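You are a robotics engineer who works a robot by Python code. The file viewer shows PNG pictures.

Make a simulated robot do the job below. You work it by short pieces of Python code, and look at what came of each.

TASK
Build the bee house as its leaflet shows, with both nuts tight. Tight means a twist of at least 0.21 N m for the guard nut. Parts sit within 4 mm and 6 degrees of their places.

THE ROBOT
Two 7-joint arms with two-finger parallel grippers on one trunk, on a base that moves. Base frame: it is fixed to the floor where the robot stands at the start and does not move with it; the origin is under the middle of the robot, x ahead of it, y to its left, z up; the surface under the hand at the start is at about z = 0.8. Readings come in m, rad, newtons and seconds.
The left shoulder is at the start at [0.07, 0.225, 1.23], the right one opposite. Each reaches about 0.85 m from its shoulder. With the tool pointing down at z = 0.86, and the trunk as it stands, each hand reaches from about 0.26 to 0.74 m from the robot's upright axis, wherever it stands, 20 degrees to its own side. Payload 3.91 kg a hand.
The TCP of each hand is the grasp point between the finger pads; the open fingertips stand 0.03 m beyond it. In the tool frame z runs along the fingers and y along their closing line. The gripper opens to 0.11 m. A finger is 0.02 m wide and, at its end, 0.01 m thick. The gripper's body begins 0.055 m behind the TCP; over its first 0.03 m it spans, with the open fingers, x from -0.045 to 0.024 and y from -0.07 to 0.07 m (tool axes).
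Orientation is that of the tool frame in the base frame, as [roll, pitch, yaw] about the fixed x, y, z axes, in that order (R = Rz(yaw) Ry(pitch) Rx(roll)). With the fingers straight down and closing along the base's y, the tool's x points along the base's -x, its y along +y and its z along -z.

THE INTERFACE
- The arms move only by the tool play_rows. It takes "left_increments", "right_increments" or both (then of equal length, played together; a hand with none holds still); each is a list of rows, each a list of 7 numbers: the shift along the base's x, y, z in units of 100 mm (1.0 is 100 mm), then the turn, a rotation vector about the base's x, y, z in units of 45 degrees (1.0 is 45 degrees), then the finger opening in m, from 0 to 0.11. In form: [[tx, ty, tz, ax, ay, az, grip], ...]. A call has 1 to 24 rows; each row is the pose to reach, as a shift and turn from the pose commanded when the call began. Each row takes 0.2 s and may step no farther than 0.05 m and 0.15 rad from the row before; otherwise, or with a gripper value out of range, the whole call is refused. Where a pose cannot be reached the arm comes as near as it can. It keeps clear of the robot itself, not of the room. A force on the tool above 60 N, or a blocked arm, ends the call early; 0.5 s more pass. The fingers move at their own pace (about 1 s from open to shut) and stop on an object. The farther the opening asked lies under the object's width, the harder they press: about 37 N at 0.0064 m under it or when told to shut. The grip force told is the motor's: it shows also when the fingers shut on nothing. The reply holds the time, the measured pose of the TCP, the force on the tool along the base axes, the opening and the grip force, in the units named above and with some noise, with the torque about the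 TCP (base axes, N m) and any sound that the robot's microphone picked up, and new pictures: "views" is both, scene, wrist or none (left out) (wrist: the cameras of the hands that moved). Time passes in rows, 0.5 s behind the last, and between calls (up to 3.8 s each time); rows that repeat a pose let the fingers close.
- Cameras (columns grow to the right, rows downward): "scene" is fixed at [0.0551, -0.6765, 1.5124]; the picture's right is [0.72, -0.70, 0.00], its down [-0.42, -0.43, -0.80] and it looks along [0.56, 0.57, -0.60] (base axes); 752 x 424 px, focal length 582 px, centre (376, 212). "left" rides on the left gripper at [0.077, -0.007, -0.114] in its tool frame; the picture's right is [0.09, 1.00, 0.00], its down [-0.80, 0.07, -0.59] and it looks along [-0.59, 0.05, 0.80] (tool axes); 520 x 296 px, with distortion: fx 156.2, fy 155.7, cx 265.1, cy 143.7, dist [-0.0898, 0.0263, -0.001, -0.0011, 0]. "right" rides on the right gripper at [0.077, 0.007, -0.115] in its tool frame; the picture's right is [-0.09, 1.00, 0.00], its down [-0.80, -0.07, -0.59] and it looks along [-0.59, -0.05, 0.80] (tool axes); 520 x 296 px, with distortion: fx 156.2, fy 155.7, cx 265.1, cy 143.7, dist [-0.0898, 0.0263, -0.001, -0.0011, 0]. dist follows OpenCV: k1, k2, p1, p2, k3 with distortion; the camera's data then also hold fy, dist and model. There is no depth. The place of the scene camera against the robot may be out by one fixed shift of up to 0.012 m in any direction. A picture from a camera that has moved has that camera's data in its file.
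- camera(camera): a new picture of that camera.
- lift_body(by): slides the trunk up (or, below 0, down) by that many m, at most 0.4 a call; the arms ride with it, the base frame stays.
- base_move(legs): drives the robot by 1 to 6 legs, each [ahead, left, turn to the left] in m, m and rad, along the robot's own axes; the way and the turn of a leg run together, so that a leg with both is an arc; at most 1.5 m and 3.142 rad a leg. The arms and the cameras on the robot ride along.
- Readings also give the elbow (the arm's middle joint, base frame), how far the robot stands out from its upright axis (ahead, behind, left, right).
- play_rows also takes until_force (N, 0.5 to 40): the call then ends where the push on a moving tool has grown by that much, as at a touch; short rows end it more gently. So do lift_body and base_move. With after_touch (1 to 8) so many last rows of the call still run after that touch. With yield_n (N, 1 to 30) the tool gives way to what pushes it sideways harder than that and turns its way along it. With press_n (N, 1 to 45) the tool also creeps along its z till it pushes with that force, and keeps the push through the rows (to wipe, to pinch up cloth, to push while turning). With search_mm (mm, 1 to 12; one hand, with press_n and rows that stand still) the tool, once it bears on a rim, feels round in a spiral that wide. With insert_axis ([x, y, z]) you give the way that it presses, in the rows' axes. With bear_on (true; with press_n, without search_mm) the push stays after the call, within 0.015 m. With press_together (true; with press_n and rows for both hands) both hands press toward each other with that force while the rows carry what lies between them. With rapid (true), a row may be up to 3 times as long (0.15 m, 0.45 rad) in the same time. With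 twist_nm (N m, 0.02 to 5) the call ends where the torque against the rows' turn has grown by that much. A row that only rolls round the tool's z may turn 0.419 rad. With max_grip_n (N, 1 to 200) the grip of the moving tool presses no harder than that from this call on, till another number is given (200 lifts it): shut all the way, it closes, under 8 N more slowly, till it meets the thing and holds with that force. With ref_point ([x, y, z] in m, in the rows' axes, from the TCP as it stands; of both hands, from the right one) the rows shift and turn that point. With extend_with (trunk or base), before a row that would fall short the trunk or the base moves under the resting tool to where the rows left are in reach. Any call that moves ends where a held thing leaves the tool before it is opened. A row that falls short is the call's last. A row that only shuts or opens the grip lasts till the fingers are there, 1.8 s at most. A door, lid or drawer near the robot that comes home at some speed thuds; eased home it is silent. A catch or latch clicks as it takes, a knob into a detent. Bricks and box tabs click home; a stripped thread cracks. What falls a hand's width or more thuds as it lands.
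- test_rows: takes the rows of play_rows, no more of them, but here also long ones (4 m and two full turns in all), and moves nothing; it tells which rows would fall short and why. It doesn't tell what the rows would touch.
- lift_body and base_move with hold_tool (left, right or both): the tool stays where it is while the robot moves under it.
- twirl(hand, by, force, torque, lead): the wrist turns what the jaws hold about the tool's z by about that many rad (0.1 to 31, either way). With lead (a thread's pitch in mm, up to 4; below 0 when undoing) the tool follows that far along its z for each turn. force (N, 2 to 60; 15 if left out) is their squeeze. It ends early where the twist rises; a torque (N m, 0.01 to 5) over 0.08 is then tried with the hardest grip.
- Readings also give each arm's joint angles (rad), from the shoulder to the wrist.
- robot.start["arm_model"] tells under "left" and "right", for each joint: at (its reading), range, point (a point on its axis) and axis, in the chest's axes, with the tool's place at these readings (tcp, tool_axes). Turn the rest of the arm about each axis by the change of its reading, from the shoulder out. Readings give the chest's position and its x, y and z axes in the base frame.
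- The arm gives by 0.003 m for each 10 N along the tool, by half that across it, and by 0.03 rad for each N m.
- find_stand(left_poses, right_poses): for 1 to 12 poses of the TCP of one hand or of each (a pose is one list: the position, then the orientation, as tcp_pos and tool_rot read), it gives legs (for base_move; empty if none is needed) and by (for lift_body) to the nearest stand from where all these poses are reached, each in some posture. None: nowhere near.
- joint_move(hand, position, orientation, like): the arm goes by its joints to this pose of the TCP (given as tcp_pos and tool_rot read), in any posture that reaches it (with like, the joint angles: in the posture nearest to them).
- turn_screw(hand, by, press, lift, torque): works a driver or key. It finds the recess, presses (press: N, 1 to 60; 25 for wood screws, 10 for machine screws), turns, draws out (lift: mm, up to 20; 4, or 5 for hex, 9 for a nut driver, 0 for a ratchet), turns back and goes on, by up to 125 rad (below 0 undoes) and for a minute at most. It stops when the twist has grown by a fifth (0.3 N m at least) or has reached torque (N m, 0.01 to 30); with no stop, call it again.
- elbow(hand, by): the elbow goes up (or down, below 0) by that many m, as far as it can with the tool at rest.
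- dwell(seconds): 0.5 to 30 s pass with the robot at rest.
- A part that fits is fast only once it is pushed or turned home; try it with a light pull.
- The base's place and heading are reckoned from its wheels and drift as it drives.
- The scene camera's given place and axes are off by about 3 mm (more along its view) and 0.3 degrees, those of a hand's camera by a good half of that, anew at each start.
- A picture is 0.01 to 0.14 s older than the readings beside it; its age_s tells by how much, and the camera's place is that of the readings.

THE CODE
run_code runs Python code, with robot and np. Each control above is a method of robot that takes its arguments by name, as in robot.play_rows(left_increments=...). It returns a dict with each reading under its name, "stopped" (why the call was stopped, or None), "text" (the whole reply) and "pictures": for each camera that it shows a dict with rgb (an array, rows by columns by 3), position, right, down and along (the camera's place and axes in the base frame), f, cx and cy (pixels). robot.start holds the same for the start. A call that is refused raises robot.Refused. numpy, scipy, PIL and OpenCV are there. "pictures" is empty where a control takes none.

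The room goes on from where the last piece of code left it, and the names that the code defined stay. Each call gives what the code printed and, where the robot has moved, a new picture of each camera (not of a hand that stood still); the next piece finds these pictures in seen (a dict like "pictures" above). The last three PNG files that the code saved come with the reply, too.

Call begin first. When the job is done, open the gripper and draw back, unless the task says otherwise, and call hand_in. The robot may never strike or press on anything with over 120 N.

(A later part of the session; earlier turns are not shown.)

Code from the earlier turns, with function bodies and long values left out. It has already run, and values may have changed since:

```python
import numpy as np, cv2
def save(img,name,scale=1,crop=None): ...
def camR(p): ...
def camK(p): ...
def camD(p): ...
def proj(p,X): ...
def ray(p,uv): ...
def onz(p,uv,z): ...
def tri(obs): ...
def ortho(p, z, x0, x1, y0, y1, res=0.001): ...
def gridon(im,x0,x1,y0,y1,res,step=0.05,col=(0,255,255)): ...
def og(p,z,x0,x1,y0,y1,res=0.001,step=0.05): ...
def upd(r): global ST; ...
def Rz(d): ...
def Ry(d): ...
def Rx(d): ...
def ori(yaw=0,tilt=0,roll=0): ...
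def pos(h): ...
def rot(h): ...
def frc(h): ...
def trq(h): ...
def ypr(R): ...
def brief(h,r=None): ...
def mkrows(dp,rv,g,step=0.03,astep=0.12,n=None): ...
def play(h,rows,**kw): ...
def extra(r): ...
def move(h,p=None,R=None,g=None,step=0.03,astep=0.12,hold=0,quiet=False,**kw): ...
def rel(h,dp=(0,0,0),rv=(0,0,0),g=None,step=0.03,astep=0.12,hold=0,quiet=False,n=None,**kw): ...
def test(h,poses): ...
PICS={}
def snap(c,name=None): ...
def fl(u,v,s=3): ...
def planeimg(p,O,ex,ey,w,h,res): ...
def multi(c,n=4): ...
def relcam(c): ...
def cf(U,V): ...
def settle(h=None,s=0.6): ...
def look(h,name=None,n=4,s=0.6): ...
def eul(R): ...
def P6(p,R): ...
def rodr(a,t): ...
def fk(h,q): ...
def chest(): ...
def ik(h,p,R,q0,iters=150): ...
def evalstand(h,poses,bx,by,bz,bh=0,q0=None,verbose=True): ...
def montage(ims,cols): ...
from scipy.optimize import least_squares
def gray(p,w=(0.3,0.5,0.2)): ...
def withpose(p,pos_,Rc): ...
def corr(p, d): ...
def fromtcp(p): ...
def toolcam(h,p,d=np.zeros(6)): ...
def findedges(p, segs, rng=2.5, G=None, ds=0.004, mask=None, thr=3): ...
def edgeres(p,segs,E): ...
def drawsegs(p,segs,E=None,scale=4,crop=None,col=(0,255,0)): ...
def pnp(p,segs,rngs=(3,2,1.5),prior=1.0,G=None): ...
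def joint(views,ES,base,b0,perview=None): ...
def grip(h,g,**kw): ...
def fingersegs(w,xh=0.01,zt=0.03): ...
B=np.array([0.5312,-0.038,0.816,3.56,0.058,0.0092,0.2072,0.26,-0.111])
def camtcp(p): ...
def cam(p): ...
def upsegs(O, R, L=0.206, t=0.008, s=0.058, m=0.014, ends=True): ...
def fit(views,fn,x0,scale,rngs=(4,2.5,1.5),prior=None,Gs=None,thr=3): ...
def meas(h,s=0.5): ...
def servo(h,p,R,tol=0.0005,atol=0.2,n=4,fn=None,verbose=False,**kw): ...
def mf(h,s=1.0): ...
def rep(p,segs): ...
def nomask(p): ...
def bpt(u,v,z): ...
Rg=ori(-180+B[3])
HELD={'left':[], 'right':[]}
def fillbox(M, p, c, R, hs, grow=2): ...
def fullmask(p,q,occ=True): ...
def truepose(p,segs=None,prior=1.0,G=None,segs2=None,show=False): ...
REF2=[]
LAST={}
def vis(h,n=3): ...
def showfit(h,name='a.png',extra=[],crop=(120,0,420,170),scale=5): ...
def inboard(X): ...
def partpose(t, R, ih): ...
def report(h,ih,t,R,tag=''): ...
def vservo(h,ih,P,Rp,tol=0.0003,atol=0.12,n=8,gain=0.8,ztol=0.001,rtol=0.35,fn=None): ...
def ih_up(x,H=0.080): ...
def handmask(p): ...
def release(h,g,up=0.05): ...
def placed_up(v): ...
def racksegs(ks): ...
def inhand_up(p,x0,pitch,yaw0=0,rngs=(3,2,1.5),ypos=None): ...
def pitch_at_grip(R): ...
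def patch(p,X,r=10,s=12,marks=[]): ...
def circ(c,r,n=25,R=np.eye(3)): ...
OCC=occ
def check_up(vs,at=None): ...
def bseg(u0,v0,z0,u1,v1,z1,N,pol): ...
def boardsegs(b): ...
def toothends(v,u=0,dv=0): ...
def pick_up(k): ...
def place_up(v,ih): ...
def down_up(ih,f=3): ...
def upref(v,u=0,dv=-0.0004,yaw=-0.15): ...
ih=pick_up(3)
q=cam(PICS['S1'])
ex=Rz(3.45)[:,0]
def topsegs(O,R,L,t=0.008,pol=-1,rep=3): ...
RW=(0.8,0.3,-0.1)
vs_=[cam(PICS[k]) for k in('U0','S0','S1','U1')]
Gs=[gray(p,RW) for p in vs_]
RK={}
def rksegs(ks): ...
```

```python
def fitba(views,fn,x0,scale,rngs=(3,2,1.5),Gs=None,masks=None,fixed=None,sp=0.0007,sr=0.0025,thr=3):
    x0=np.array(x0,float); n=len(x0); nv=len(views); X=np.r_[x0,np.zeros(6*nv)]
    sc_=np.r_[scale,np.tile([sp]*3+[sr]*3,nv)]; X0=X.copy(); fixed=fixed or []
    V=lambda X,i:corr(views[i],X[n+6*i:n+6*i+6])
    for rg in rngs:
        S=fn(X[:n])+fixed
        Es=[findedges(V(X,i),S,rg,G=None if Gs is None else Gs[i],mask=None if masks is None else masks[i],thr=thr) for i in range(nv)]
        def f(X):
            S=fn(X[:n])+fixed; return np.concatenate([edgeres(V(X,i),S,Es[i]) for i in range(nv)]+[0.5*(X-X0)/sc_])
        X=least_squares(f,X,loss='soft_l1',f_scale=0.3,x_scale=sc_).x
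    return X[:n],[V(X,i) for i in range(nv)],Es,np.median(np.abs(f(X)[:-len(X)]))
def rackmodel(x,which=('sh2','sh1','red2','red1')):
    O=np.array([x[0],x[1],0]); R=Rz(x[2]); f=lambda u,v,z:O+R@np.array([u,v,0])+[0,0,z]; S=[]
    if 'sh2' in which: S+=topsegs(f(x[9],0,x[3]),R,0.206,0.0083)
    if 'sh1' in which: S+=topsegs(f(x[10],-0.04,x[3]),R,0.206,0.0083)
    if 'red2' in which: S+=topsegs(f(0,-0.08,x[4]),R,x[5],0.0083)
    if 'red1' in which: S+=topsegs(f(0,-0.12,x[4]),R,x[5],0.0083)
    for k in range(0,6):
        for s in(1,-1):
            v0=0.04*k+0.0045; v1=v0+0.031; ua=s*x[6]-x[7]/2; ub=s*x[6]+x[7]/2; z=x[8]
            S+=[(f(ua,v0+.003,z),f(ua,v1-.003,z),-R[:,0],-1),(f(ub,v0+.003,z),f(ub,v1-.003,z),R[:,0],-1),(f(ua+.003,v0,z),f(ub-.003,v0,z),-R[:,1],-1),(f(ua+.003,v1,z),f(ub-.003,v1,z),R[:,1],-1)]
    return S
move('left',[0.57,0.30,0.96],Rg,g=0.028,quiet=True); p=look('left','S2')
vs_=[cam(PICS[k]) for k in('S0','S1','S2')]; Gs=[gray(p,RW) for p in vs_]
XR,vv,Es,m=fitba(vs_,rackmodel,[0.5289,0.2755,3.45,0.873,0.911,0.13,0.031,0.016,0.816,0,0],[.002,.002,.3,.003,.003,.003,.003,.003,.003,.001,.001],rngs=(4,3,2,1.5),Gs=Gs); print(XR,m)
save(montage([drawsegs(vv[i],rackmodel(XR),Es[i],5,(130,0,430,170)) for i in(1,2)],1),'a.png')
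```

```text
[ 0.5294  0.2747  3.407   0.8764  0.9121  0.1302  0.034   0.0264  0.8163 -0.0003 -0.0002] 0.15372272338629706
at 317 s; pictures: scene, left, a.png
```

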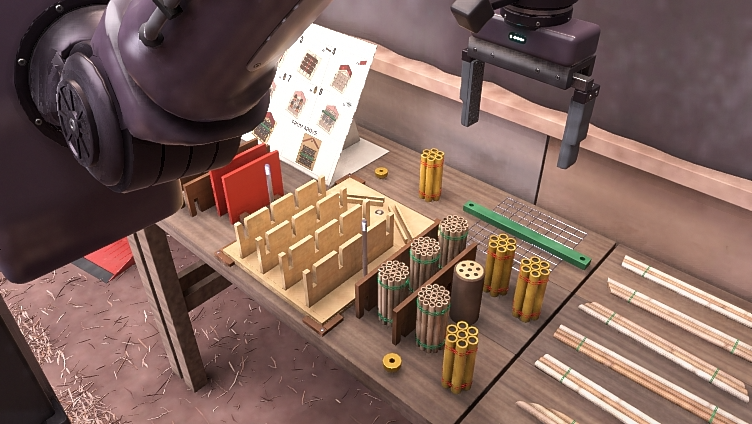

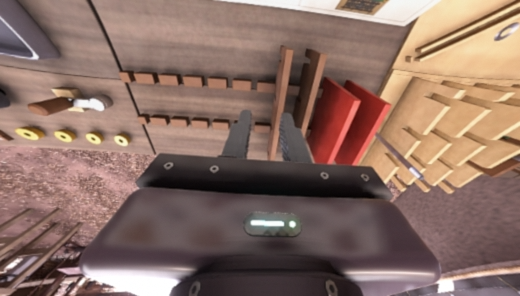

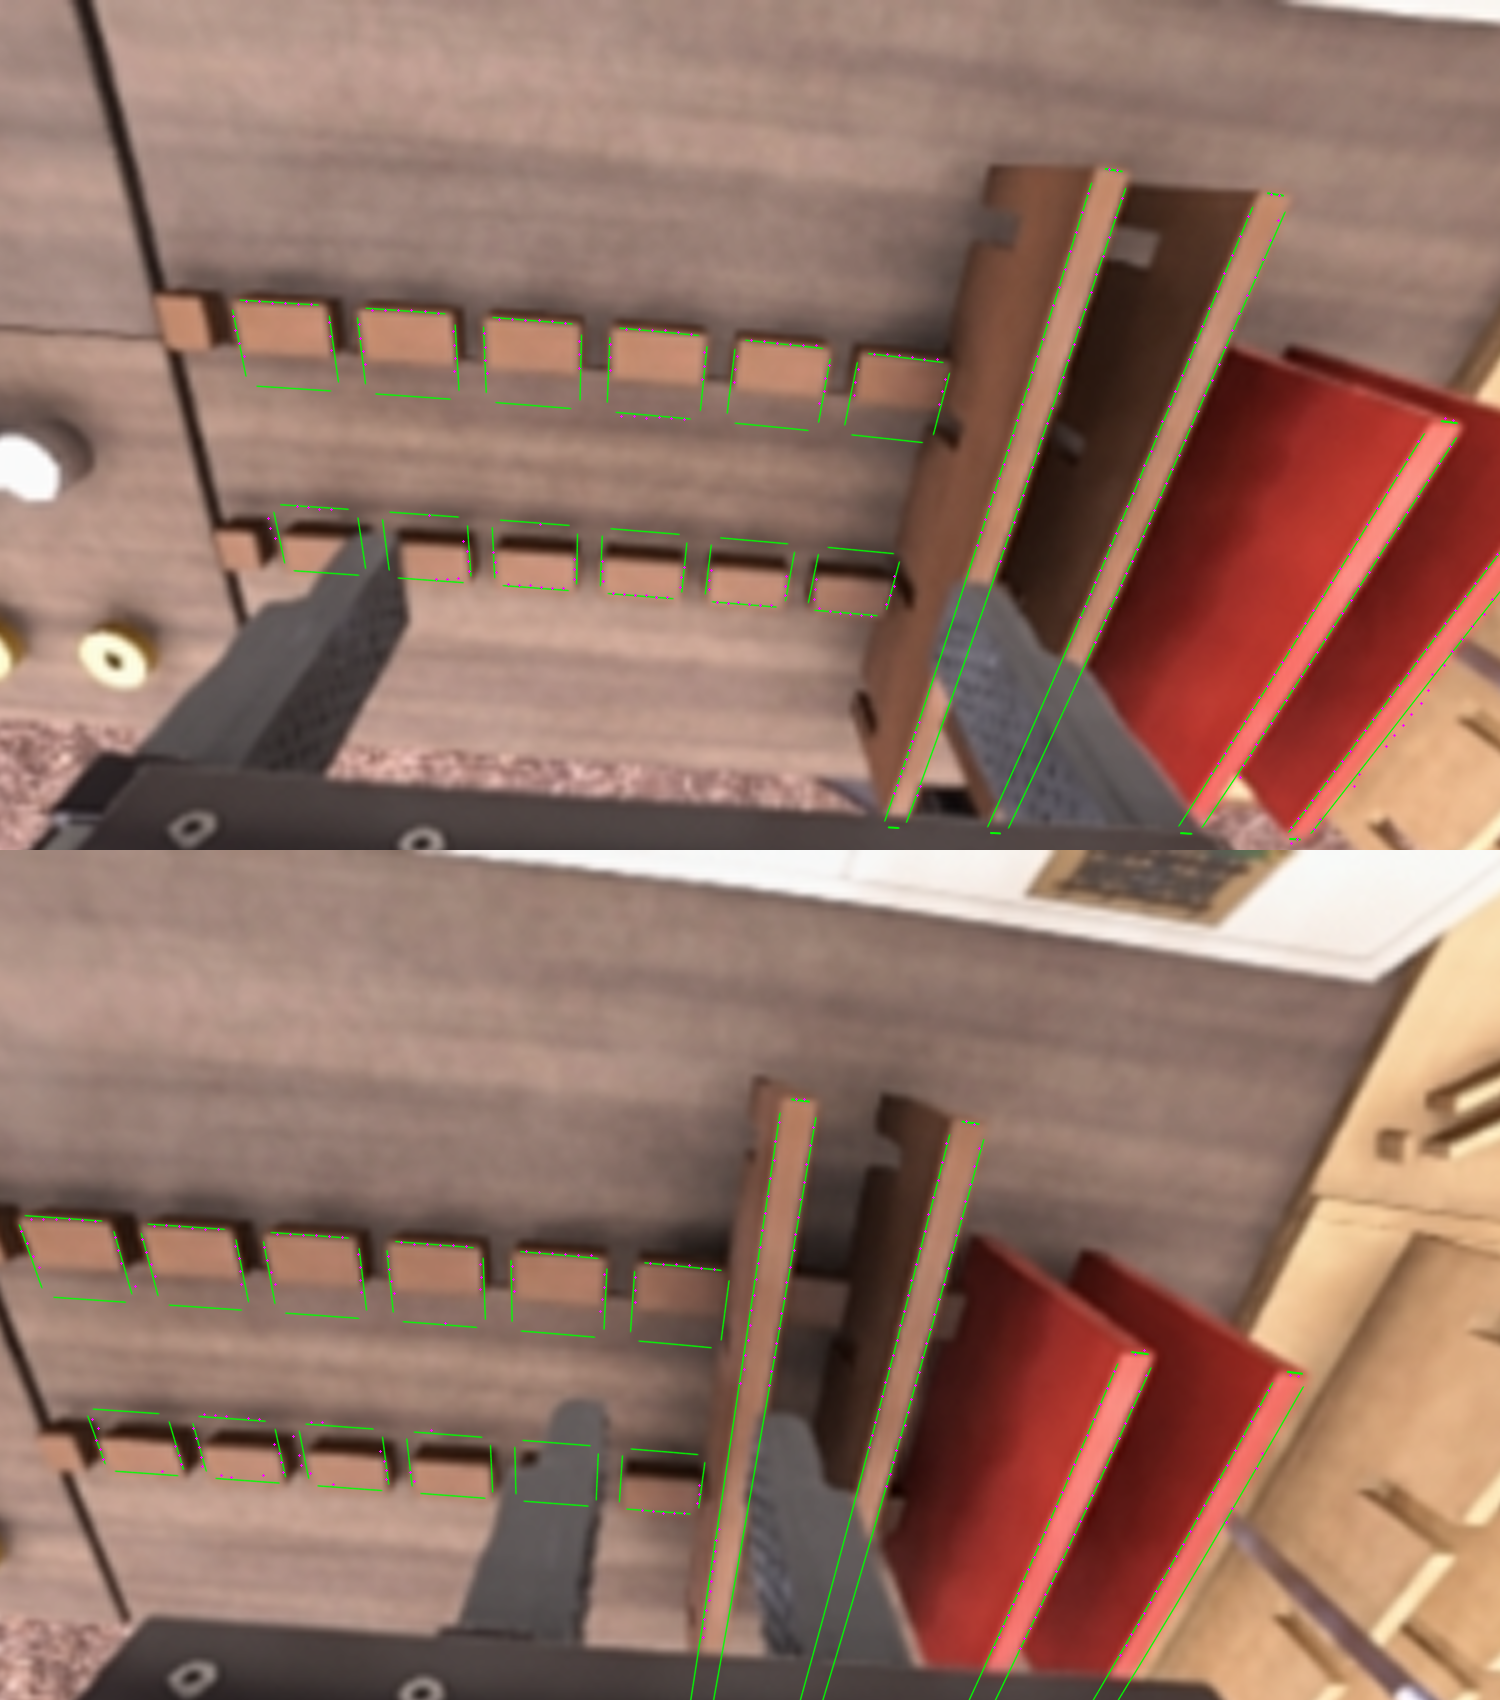

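```python
XR[6]=0.0392; XR[7]=0.016
XR,vv,Es,m=fitba(vs_,rackmodel,XR,[.002,.002,.3,.003,.003,.003,.003,.003,.003,.001,.001],rngs=(2,1.5),Gs=Gs); print(XR,m)
RACK=['sh2','sh1','red2','red1']
def rackpt(k):
    v,z,u=dict(sh2=(0,XR[3],XR[9]),sh1=(-0.04,XR[3],XR[10]),red2=(-0.08,XR[4],0),red1=(-0.12,XR[4],0))[k]
    return np.r_[XR[:2],z]+Rz(XR[2])@np.array([u,v,0])
def visrack(h):
    p=look(h,n=3,s=0.5); q,t,R,ne,m=truepose(p,rackmodel(XR,RACK),G=gray(p,RW)); LAST[h]=p
    if ne<60 or m>0.3: print('  weak fit',ne,m)
    return t,R
TCP_=(np.zeros(3),np.eye(3))
def pick_rack(k,depth,H,L,lift):
    h='left'; X=rackpt(k); Rr=ori(-180+XR[2])
    move(h,X+[0,0,0.06],Rr,g=0.028,quiet=True)
    vservo(h,TCP_,X+[0,0,0.04],Rr,tol=0.001,atol=0.5,ztol=0.002,fn=visrack,n=3)
    r=rel(h,(0,0,-0.04-depth),until_force=5,quiet=True)
    if r['stopped']: print(r['stopped']); return
    t,R=vservo(h,TCP_,X-[0,0,depth],Rr,tol=0.0008,atol=0.4,fn=visrack,n=3)
    grip(h,0.0); brief(h)
    t,R=visrack(h); showfit(h); x0=R.T@(X-t); pt=pitch_at_grip(R); print('in hand',x0,pt)
    rel(h,(0,0,0.025),n=5,until_force=15,quiet=True); rel(h,(0,0,lift-0.025))
    RACK.remove(k)
    ih=ih_up(np.array([x0[0],0.00025,x0[2],0.03,pt]),H); HELD[h]=[(ih[0]+ih[1]@[0,0,H/2],ih[1],(L/2+0.001,0.005,H/2))]
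    return ih
ih=pick_rack('sh2',0.005,0.074,0.206,0.12)
```

```text
[ 0.5292  0.2745  3.4793  0.8765  0.9122  0.1306  0.0398  0.0152  0.8164 -0.0002 -0.0001] 0.10697663444480762
  err [  1.28  -0.02 -21.05] [ 0.02 -0.08  0.09]
  err [-0.7  -0.66 -0.33] [0.09 0.05 0.13]
  err [ 1.12 -0.07  0.63] [0.03 0.1  0.12]
  err [-0.56  0.39  0.35] [0.03 0.14 0.1 ]
left t 324.3 p [0.531  0.2752 0.8713] ytr [-176.68    0.06   -0.21] F [0.8 0.4 0.5] T [ 0.    0.02 -0.01] w 0.0073 gf 37.2 stop None
in hand [-0.0008  0.0003 -0.0054] 0.02064816868711515
left t 327.6 p [0.5321 0.2775 0.9905] ytr [-176.68    0.17   -0.21] F [ 0.4 -0.2 -0.4] T [-0.01 -0.02 -0.01] w 0.0072 gf 36.8 stop None
  >> left joints allow a turn about the tool's z of: [2.094, -3.84]
at 328 s; pictures: scene, left, a.png
```

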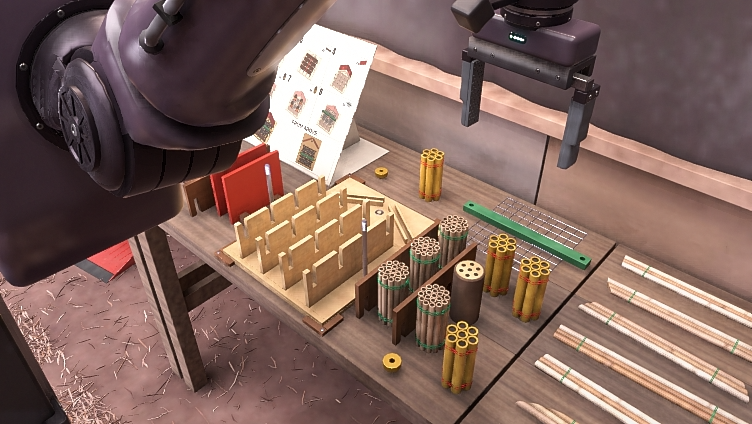

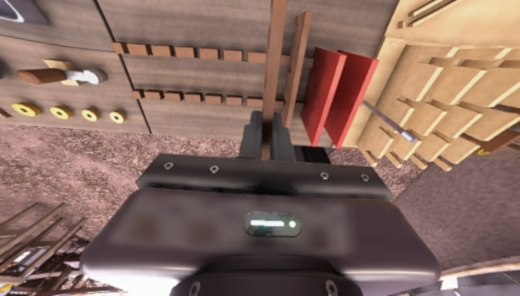

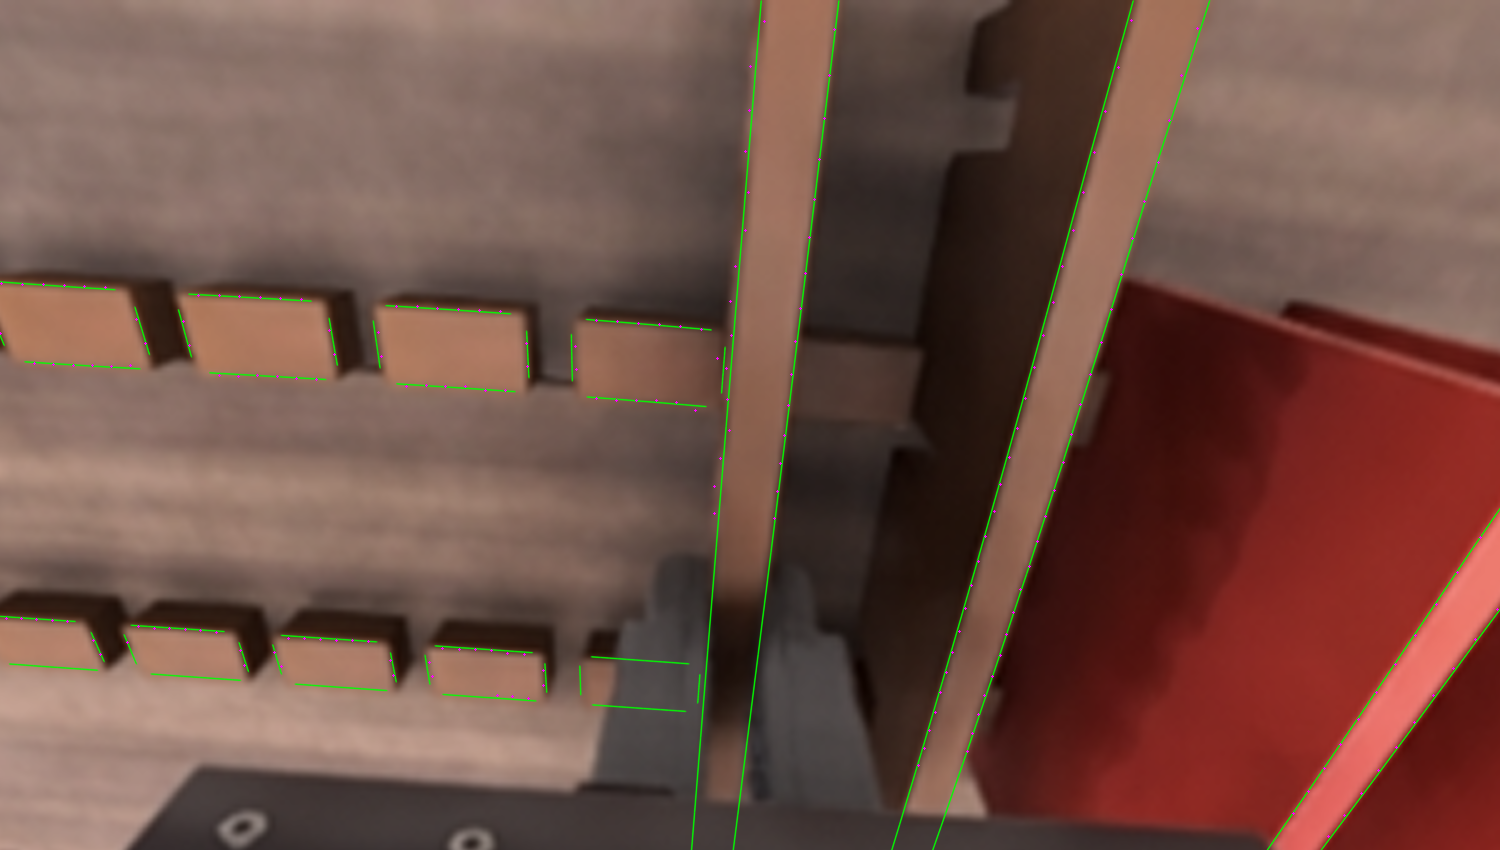

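```python
Rs=ori(-90+B[3])
def hover_shelf(h,u,ih,sg=1):
    Rp=Rz(B[3]+90*sg-0.1)
    vservo(h,ih,bpt(u,-0.0005,0.92),Rp,tol=0.0015,atol=0.6,ztol=0.003,n=2)
    vservo(h,ih,bpt(u,-0.0005,0.8925),Rp,tol=0.0005,atol=0.3,n=6,gain=0.6)
    showfit(h)
move('left',[0.53,0.25,1.05],Rg,quiet=True)
move('left',bpt(0.029,0.05,1.055),Rs,quiet=True); move('left',bpt(0.029,0,1.05),Rs,quiet=True)
move('left',bpt(0.029,0,1.0),Rs,until_force=5)
hover_shelf('left',0.029,ih)
p=multi('scene',3); save(p['rgb'],'b.png',6,(210,150,420,330))
```

```text
left t 336.1 p [ 0.5617 -0.039   0.9992] ytr [-86.72  -0.34   0.03] F [-1.   0.1  0. ] T [ 0.01 -0.01  0.02] w 0.0072 gf 36.9 stop None
  >> left joints allow a turn about the tool's z of: [4.887, -1.571]
  err [ -1.76   2.29 -10.02] [-0.7  -0.01  0.14]
  err [ 1.29  0.08 -0.79] [ 0.36 -0.1  -0.3 ]
  err [-0.84 -0.71 -0.24] [-0.07  0.17  0.2 ]
  err [ -0.81  -0.67 -27.77] [-0.11  0.16  0.2 ]
  err [-0.05 -1.29  0.84] [-0.2   0.18  0.18]
  err [ 0.48 -0.08  0.79] [ 0.23 -0.26 -0.35]
  err [-0.01  0.18 -0.61] [ 0.23 -0.2  -0.34]
  err [ 0.81  0.13 -0.75] [-0.2   0.07  0.19]
  err [-0.98 -0.06 -0.16] [-0.36  0.03  0.2 ]
  err [0.23 0.75 0.7 ] [0.36 0.03 0.16]
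at 345 s; pictures: scene, left, a.png, b.png
```

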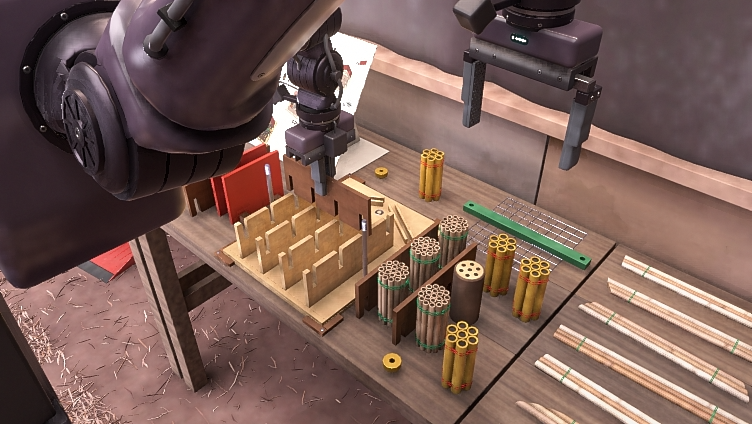

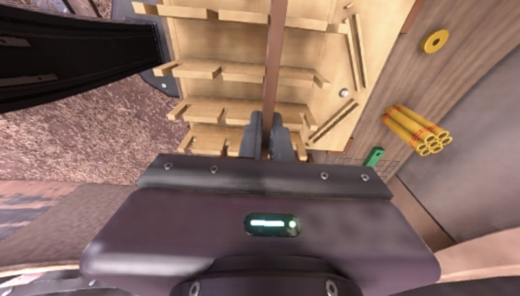

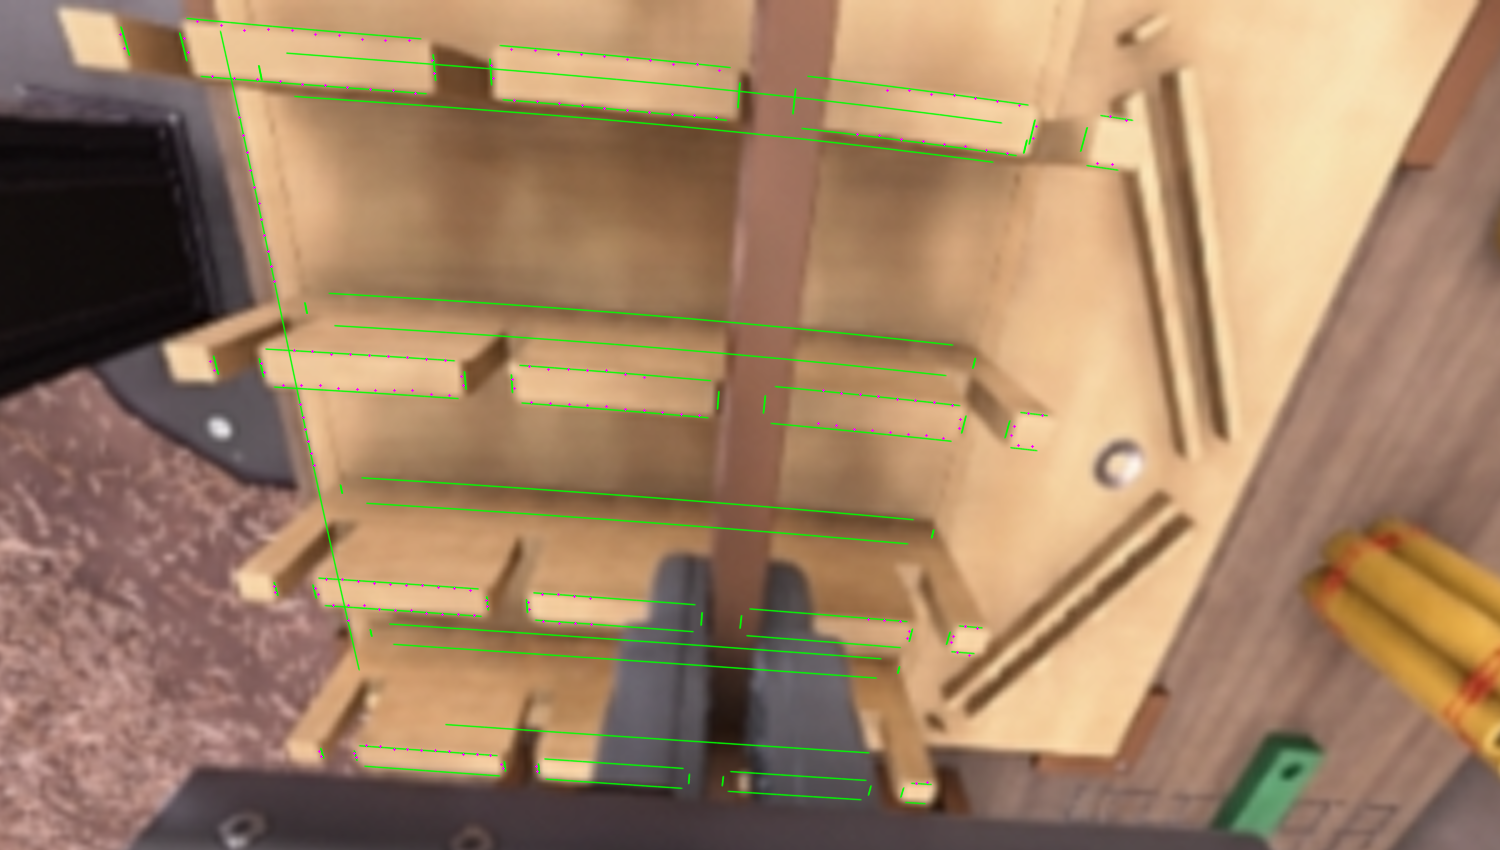

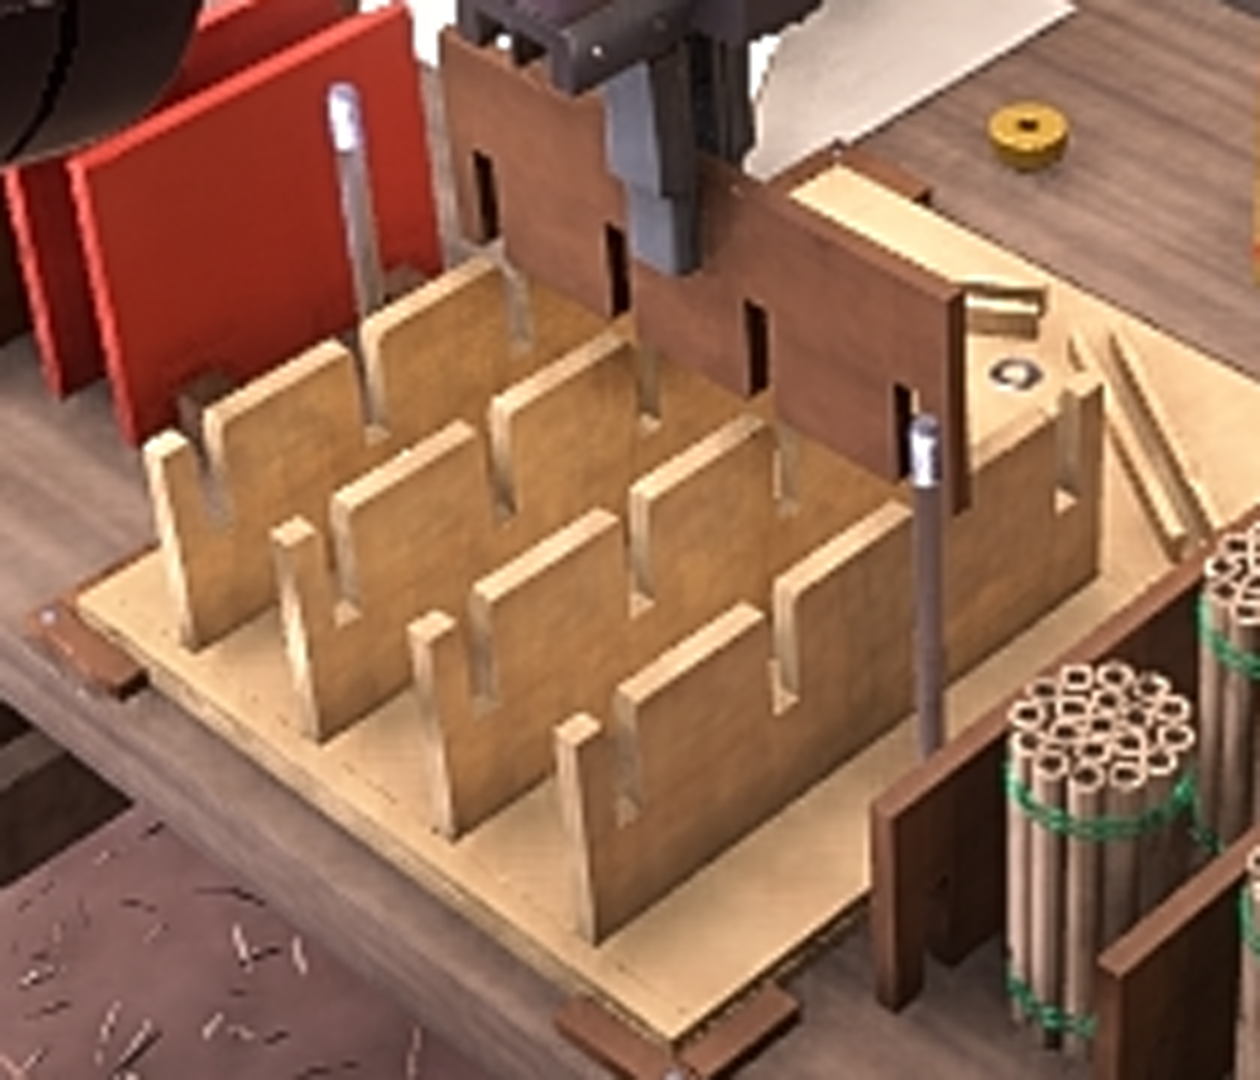

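```python
def down(h,d,f=4,step=0.002,ih=None):
    r=rel(h,(0,0,-d),n=int(min(24,np.ceil(d/step))),until_force=f,quiet=True); print('stopped' if r['stopped'] else 'free', mf(h),trq(h))
    if ih is not None: report(h,ih,*vis(h))
    return r['stopped']
s=down('left',0.032,ih=ih)
```

```text
free [ 0.09  0.12 -0.68] [-0.01 -0.02  0.02]
 part uvz [ 28.97  -1.25 860.09] rot [89.68  0.34  0.04]
at 351 s; pictures: scene, left
```

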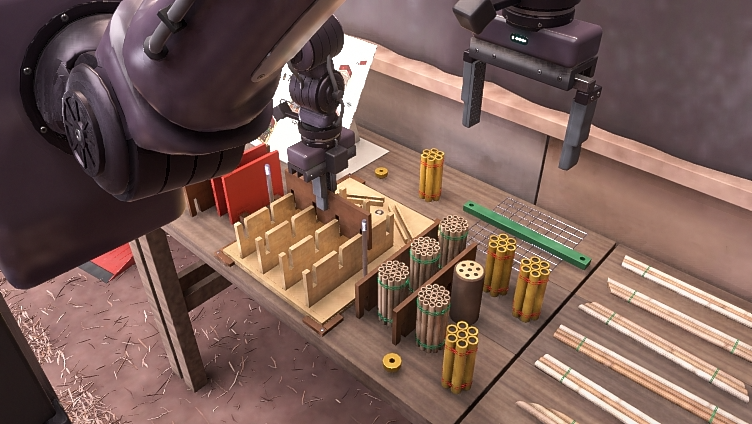

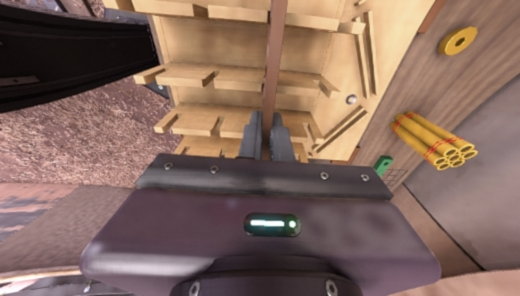

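```python
rel('left',(0,0.0005,0),quiet=True)
s=down('left',0.048,ih=ih); showfit('left')
```

```text
stopped [-0.09 -0.21 -0.37] [0.   0.   0.02]
 part uvz [ 28.68  -0.31 816.69] rot [89.84  0.15  0.02]
at 358 s; pictures: scene, left, a.png
```

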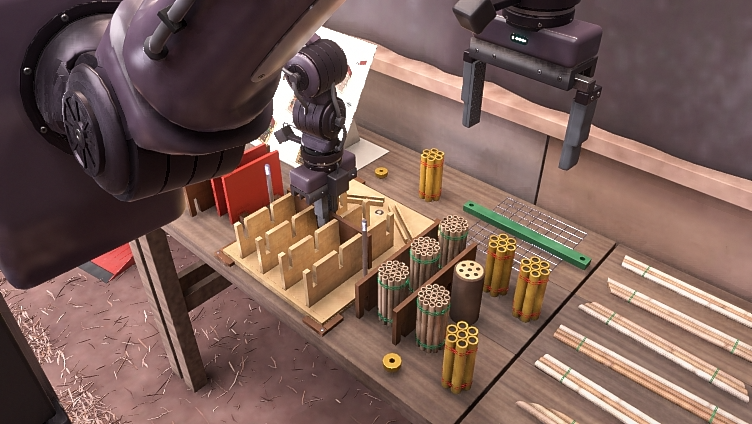

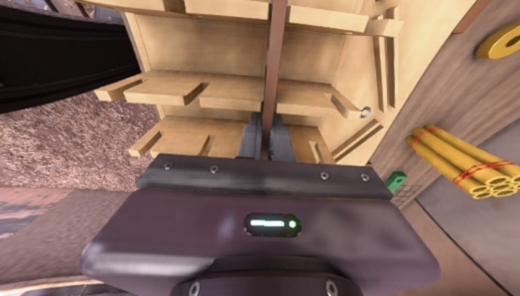

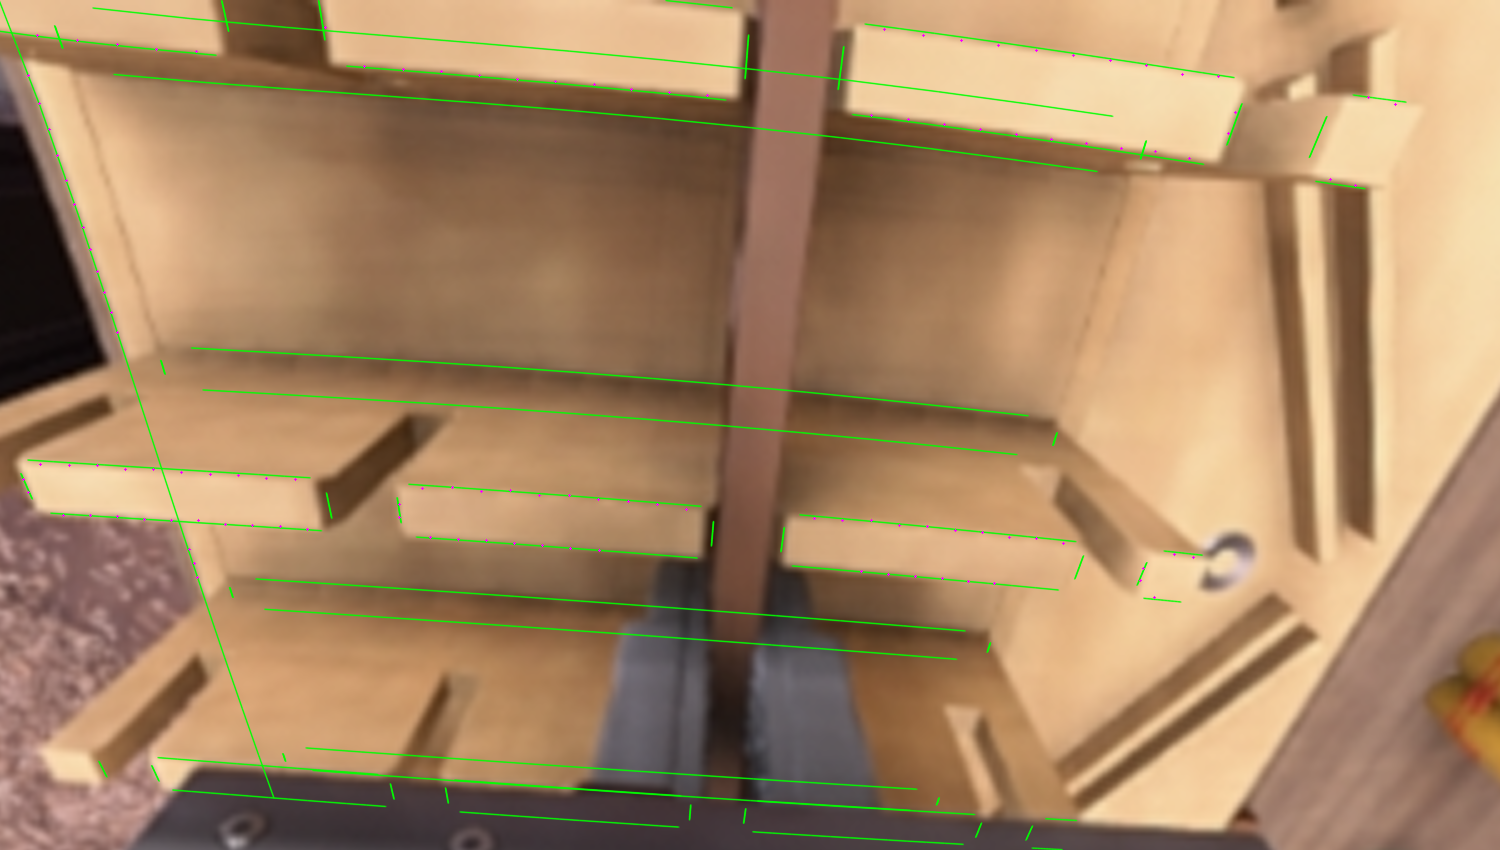

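```python
s=down('left',0.006,f=8,step=0.001,ih=ih)
release('left',0.02,0.06)
ZS=0.8895
SH=[]
def placed_shelf(u):
    SH.append(u); OCC.append((bpt(u,-0.0004,ZS-0.037),Rz(B[3]+90),(0.104,0.0045,0.037)))
placed_shelf(0.029)
move('left',bpt(0.09,0.0,0.975),Rs,quiet=True); vis('left'); a=LAST['left']
move('left',bpt(-0.03,0.0,0.985),Rs,quiet=True); vis('left'); b=LAST['left']
fn=lambda x:topsegs(x[:3],Rz(x[3])@Ry(x[4]),0.206,0.008,pol=0)
x,Es,m=fit([a['q'],b['q']],fn,np.r_[bpt(0.029,0,ZS),B[3]+90,0],[.002,.002,.002,1,1],rngs=(1.5,1.2)); print(inboard(x[:3]),x[3]-B[3],x[4],m)
save(montage([drawsegs(p['q'],fn(x),E,5,(120,0,420,160)) for p,E in zip((a,b),Es)],1),'a.png')
p=multi('scene',3); save(p['rgb'],'b.png',6,(210,150,420,330))
```

```text
stopped [-0.29 -0.52  1.26] [0.25 0.01 0.01]
 part uvz [ 28.39  -1.05 815.9 ] rot [89.73  0.22  0.13]
left t 364.9 p [ 0.5594 -0.0345  0.9442] ytr [-86.67   0.52   0.21] F [ 0.3 -0.3  0.2] T [ 0.01  0.01 -0.02] w 0.0204 gf 0.1 stop None
[ 0.0291 -0.0003  0.8883] 89.83527547666263 -0.012029137405005087 0.1210890966928304
at 369 s; pictures: scene, left, a.png, b.png
```

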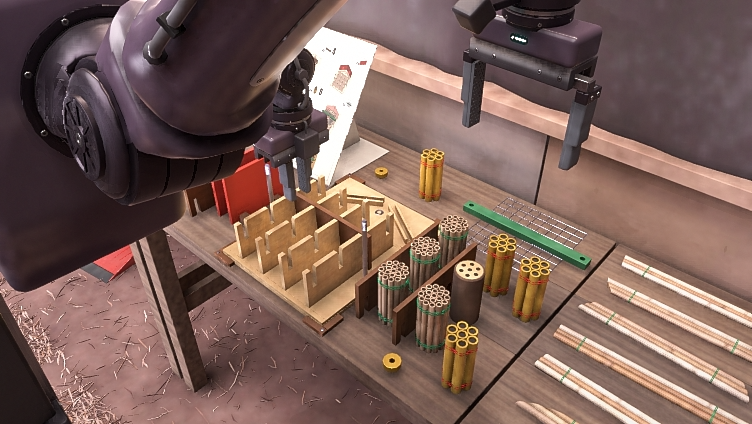

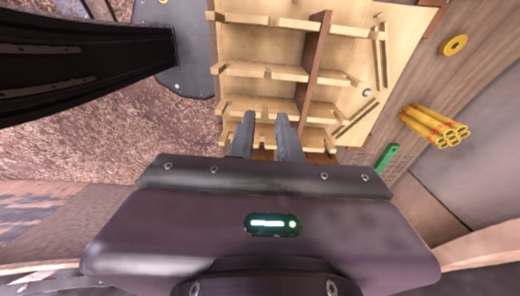

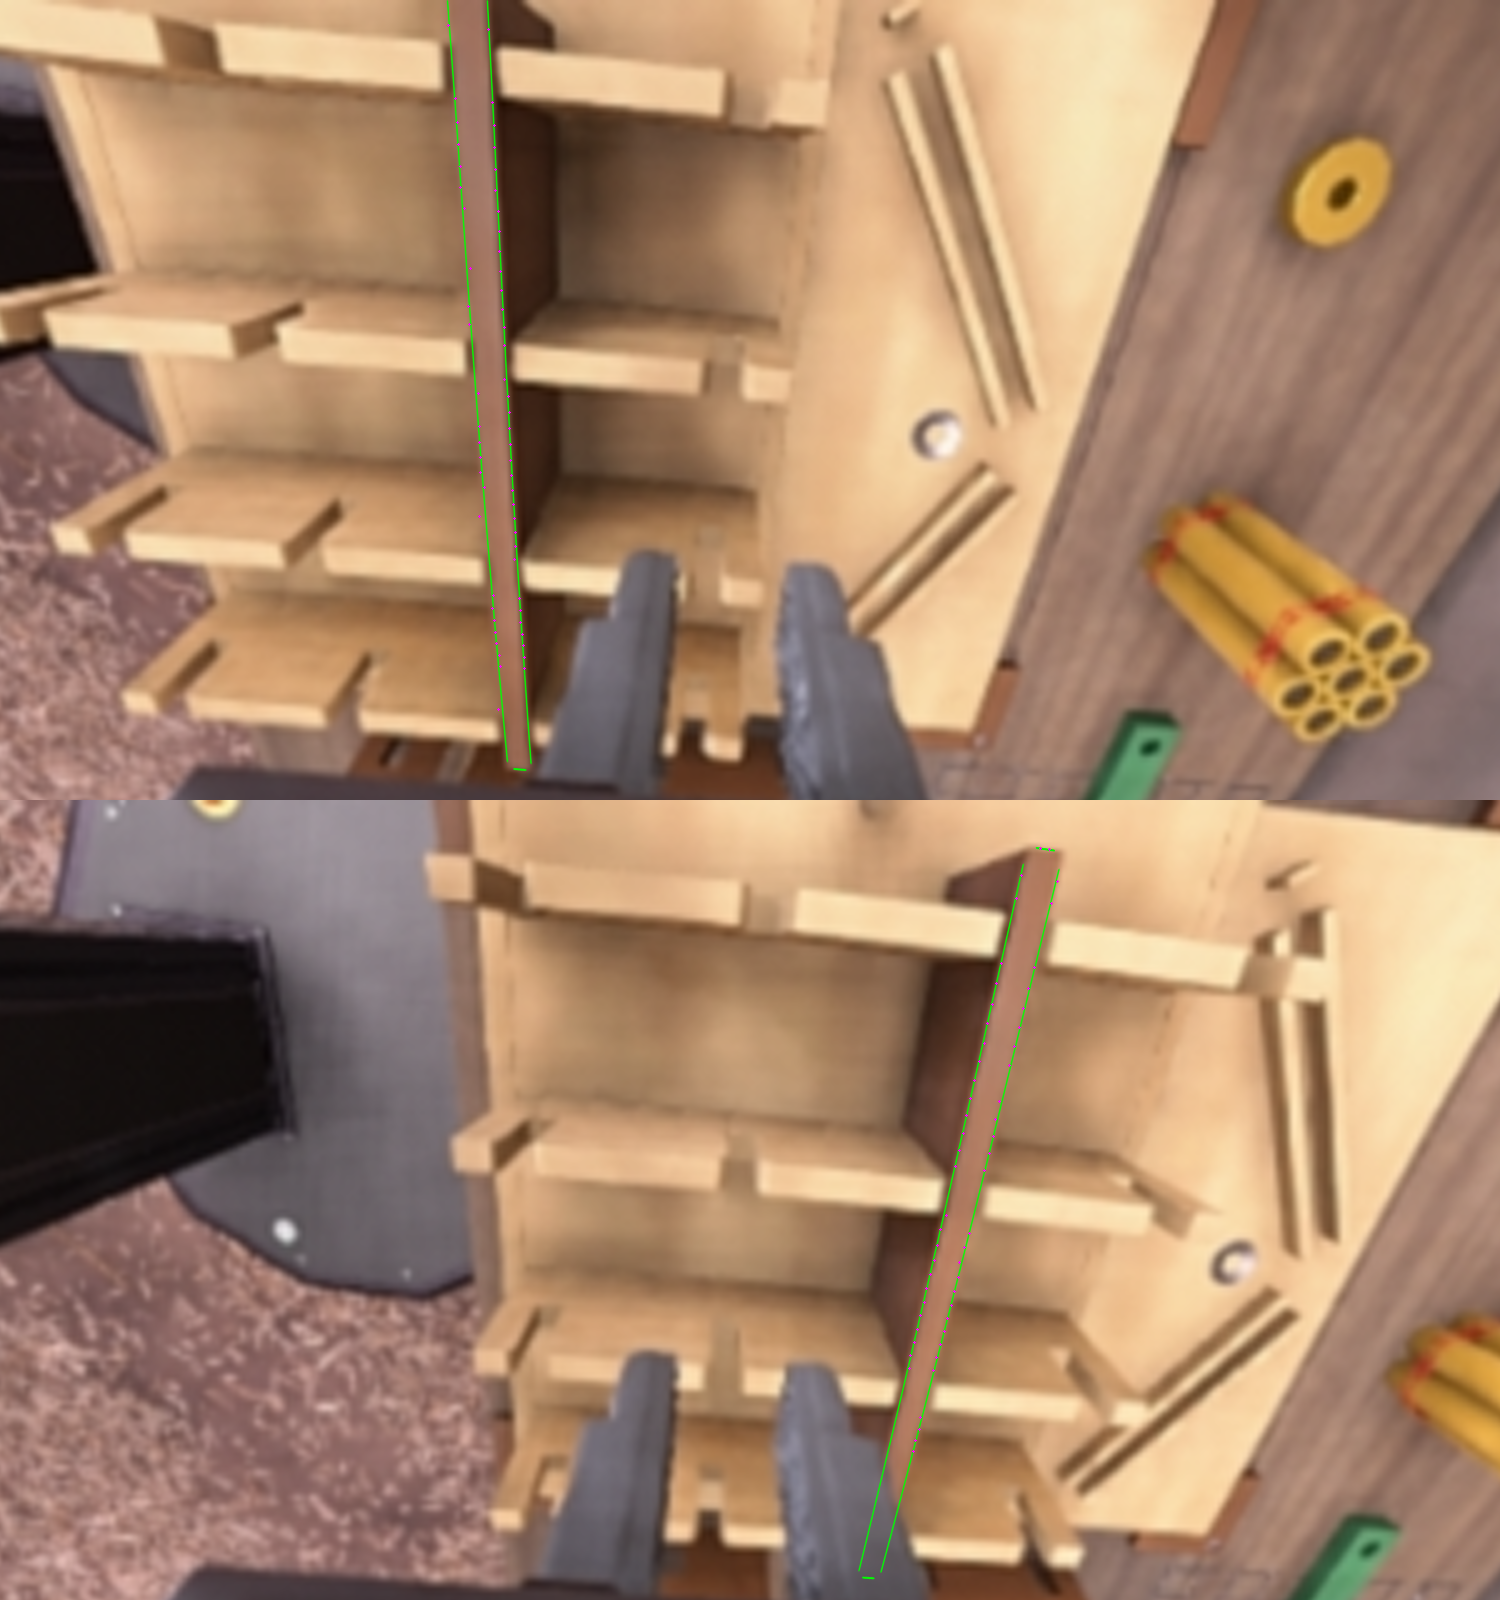

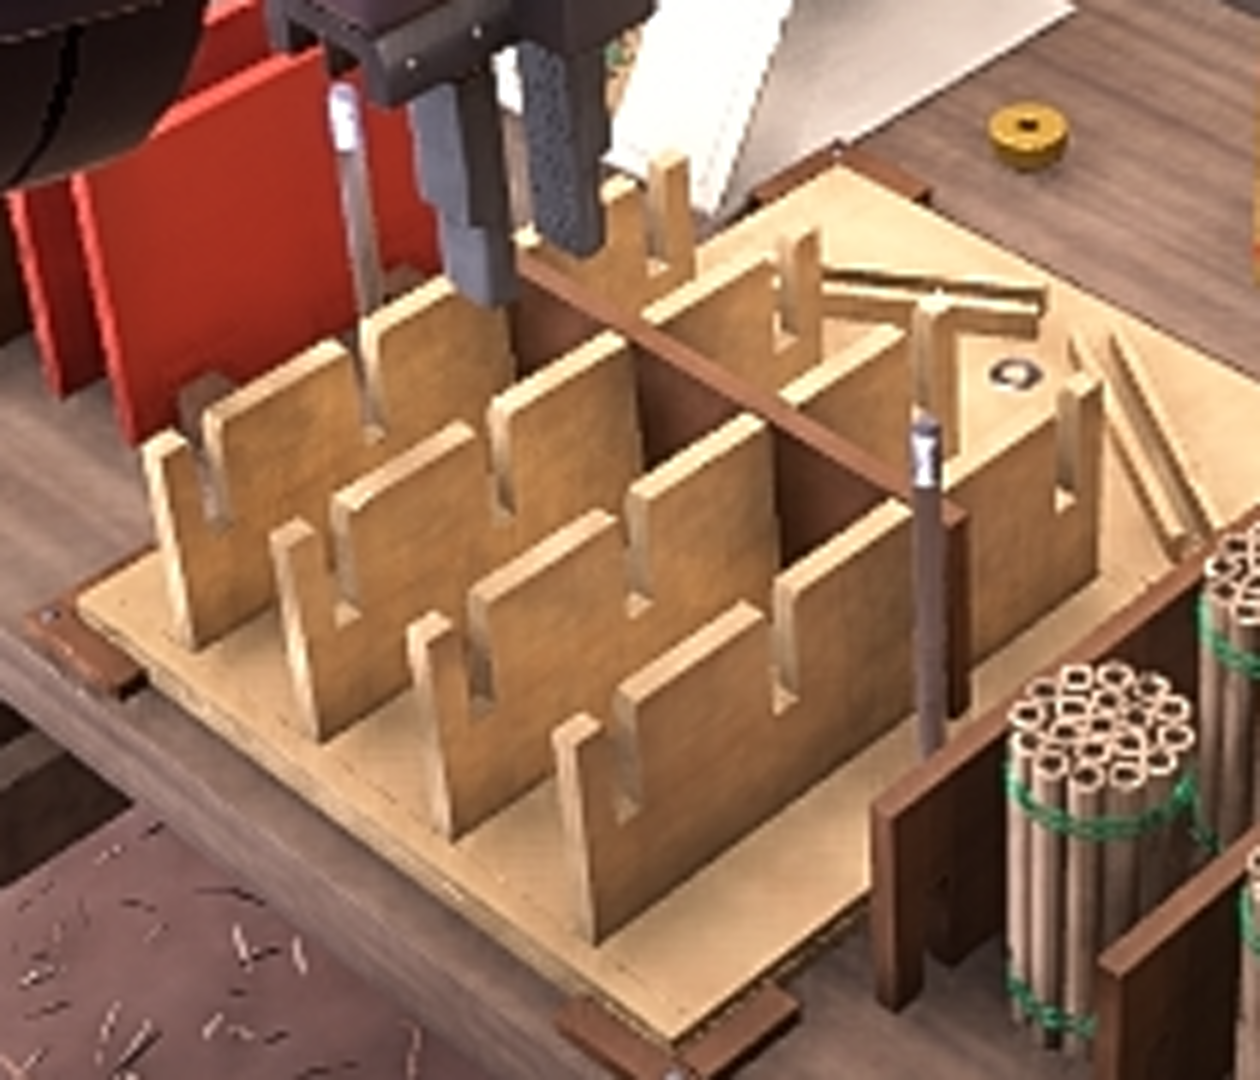

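```python
ZS=0.8885
def shelfref(u,du=0,dv=-0.0004,yaw=-0.15): return topsegs(bpt(u+du,dv,ZS),Rz(B[3]+90+yaw),0.206,0.008,pol=0)[:2]
def uprefs():
    S=upref(0.087,-0.0002)+upref(0.029,0.0002)+upref(-0.029,0.0001)+upref(-0.087,-0.0002)
    return S
REF2[:]=uprefs()+shelfref(0.029)
move('left',bpt(0,0.05,1.02),Rs,quiet=True)
move('left',[0.53,0.22,1.01],Rg,g=0.028,quiet=True)
move('left',[0.531,0.235,0.96],Rg,quiet=True)
ih=pick_rack('sh1',0.005,0.0735,0.206,0.12)
```

```text
err [  1.77   0.   -19.  ] [ 0.32  0.1  -0.2 ]
  err [ 0.53 -0.22 -0.09] [0.34 0.06 0.32]
  err [ 1.32 -0.11  1.06] [0.37 0.11 0.31]
  err [-0.53  0.61 -0.13] [ 0.02 -0.28 -0.18]
left t 381.7 p [0.5316 0.2354 0.8721] ytr [-176.22    0.4    -0.15] F [0.3 0.5 0.2] T [ 0.02  0.04 -0.02] w 0.0073 gf 36.7 stop None
in hand [-0.0003 -0.0004 -0.0044] 0.3851320381773265
left t 384.8 p [0.5323 0.235  0.9939] ytr [-176.16    0.34   -0.26] F [-0.5  0.5 -1.1] T [ 0.02 -0.04  0.03] w 0.0072 gf 37.1 stop None
  >> left joints allow a turn about the tool's z of: [2.269, -3.665]
at 385 s; pictures: scene, left, a.png
```

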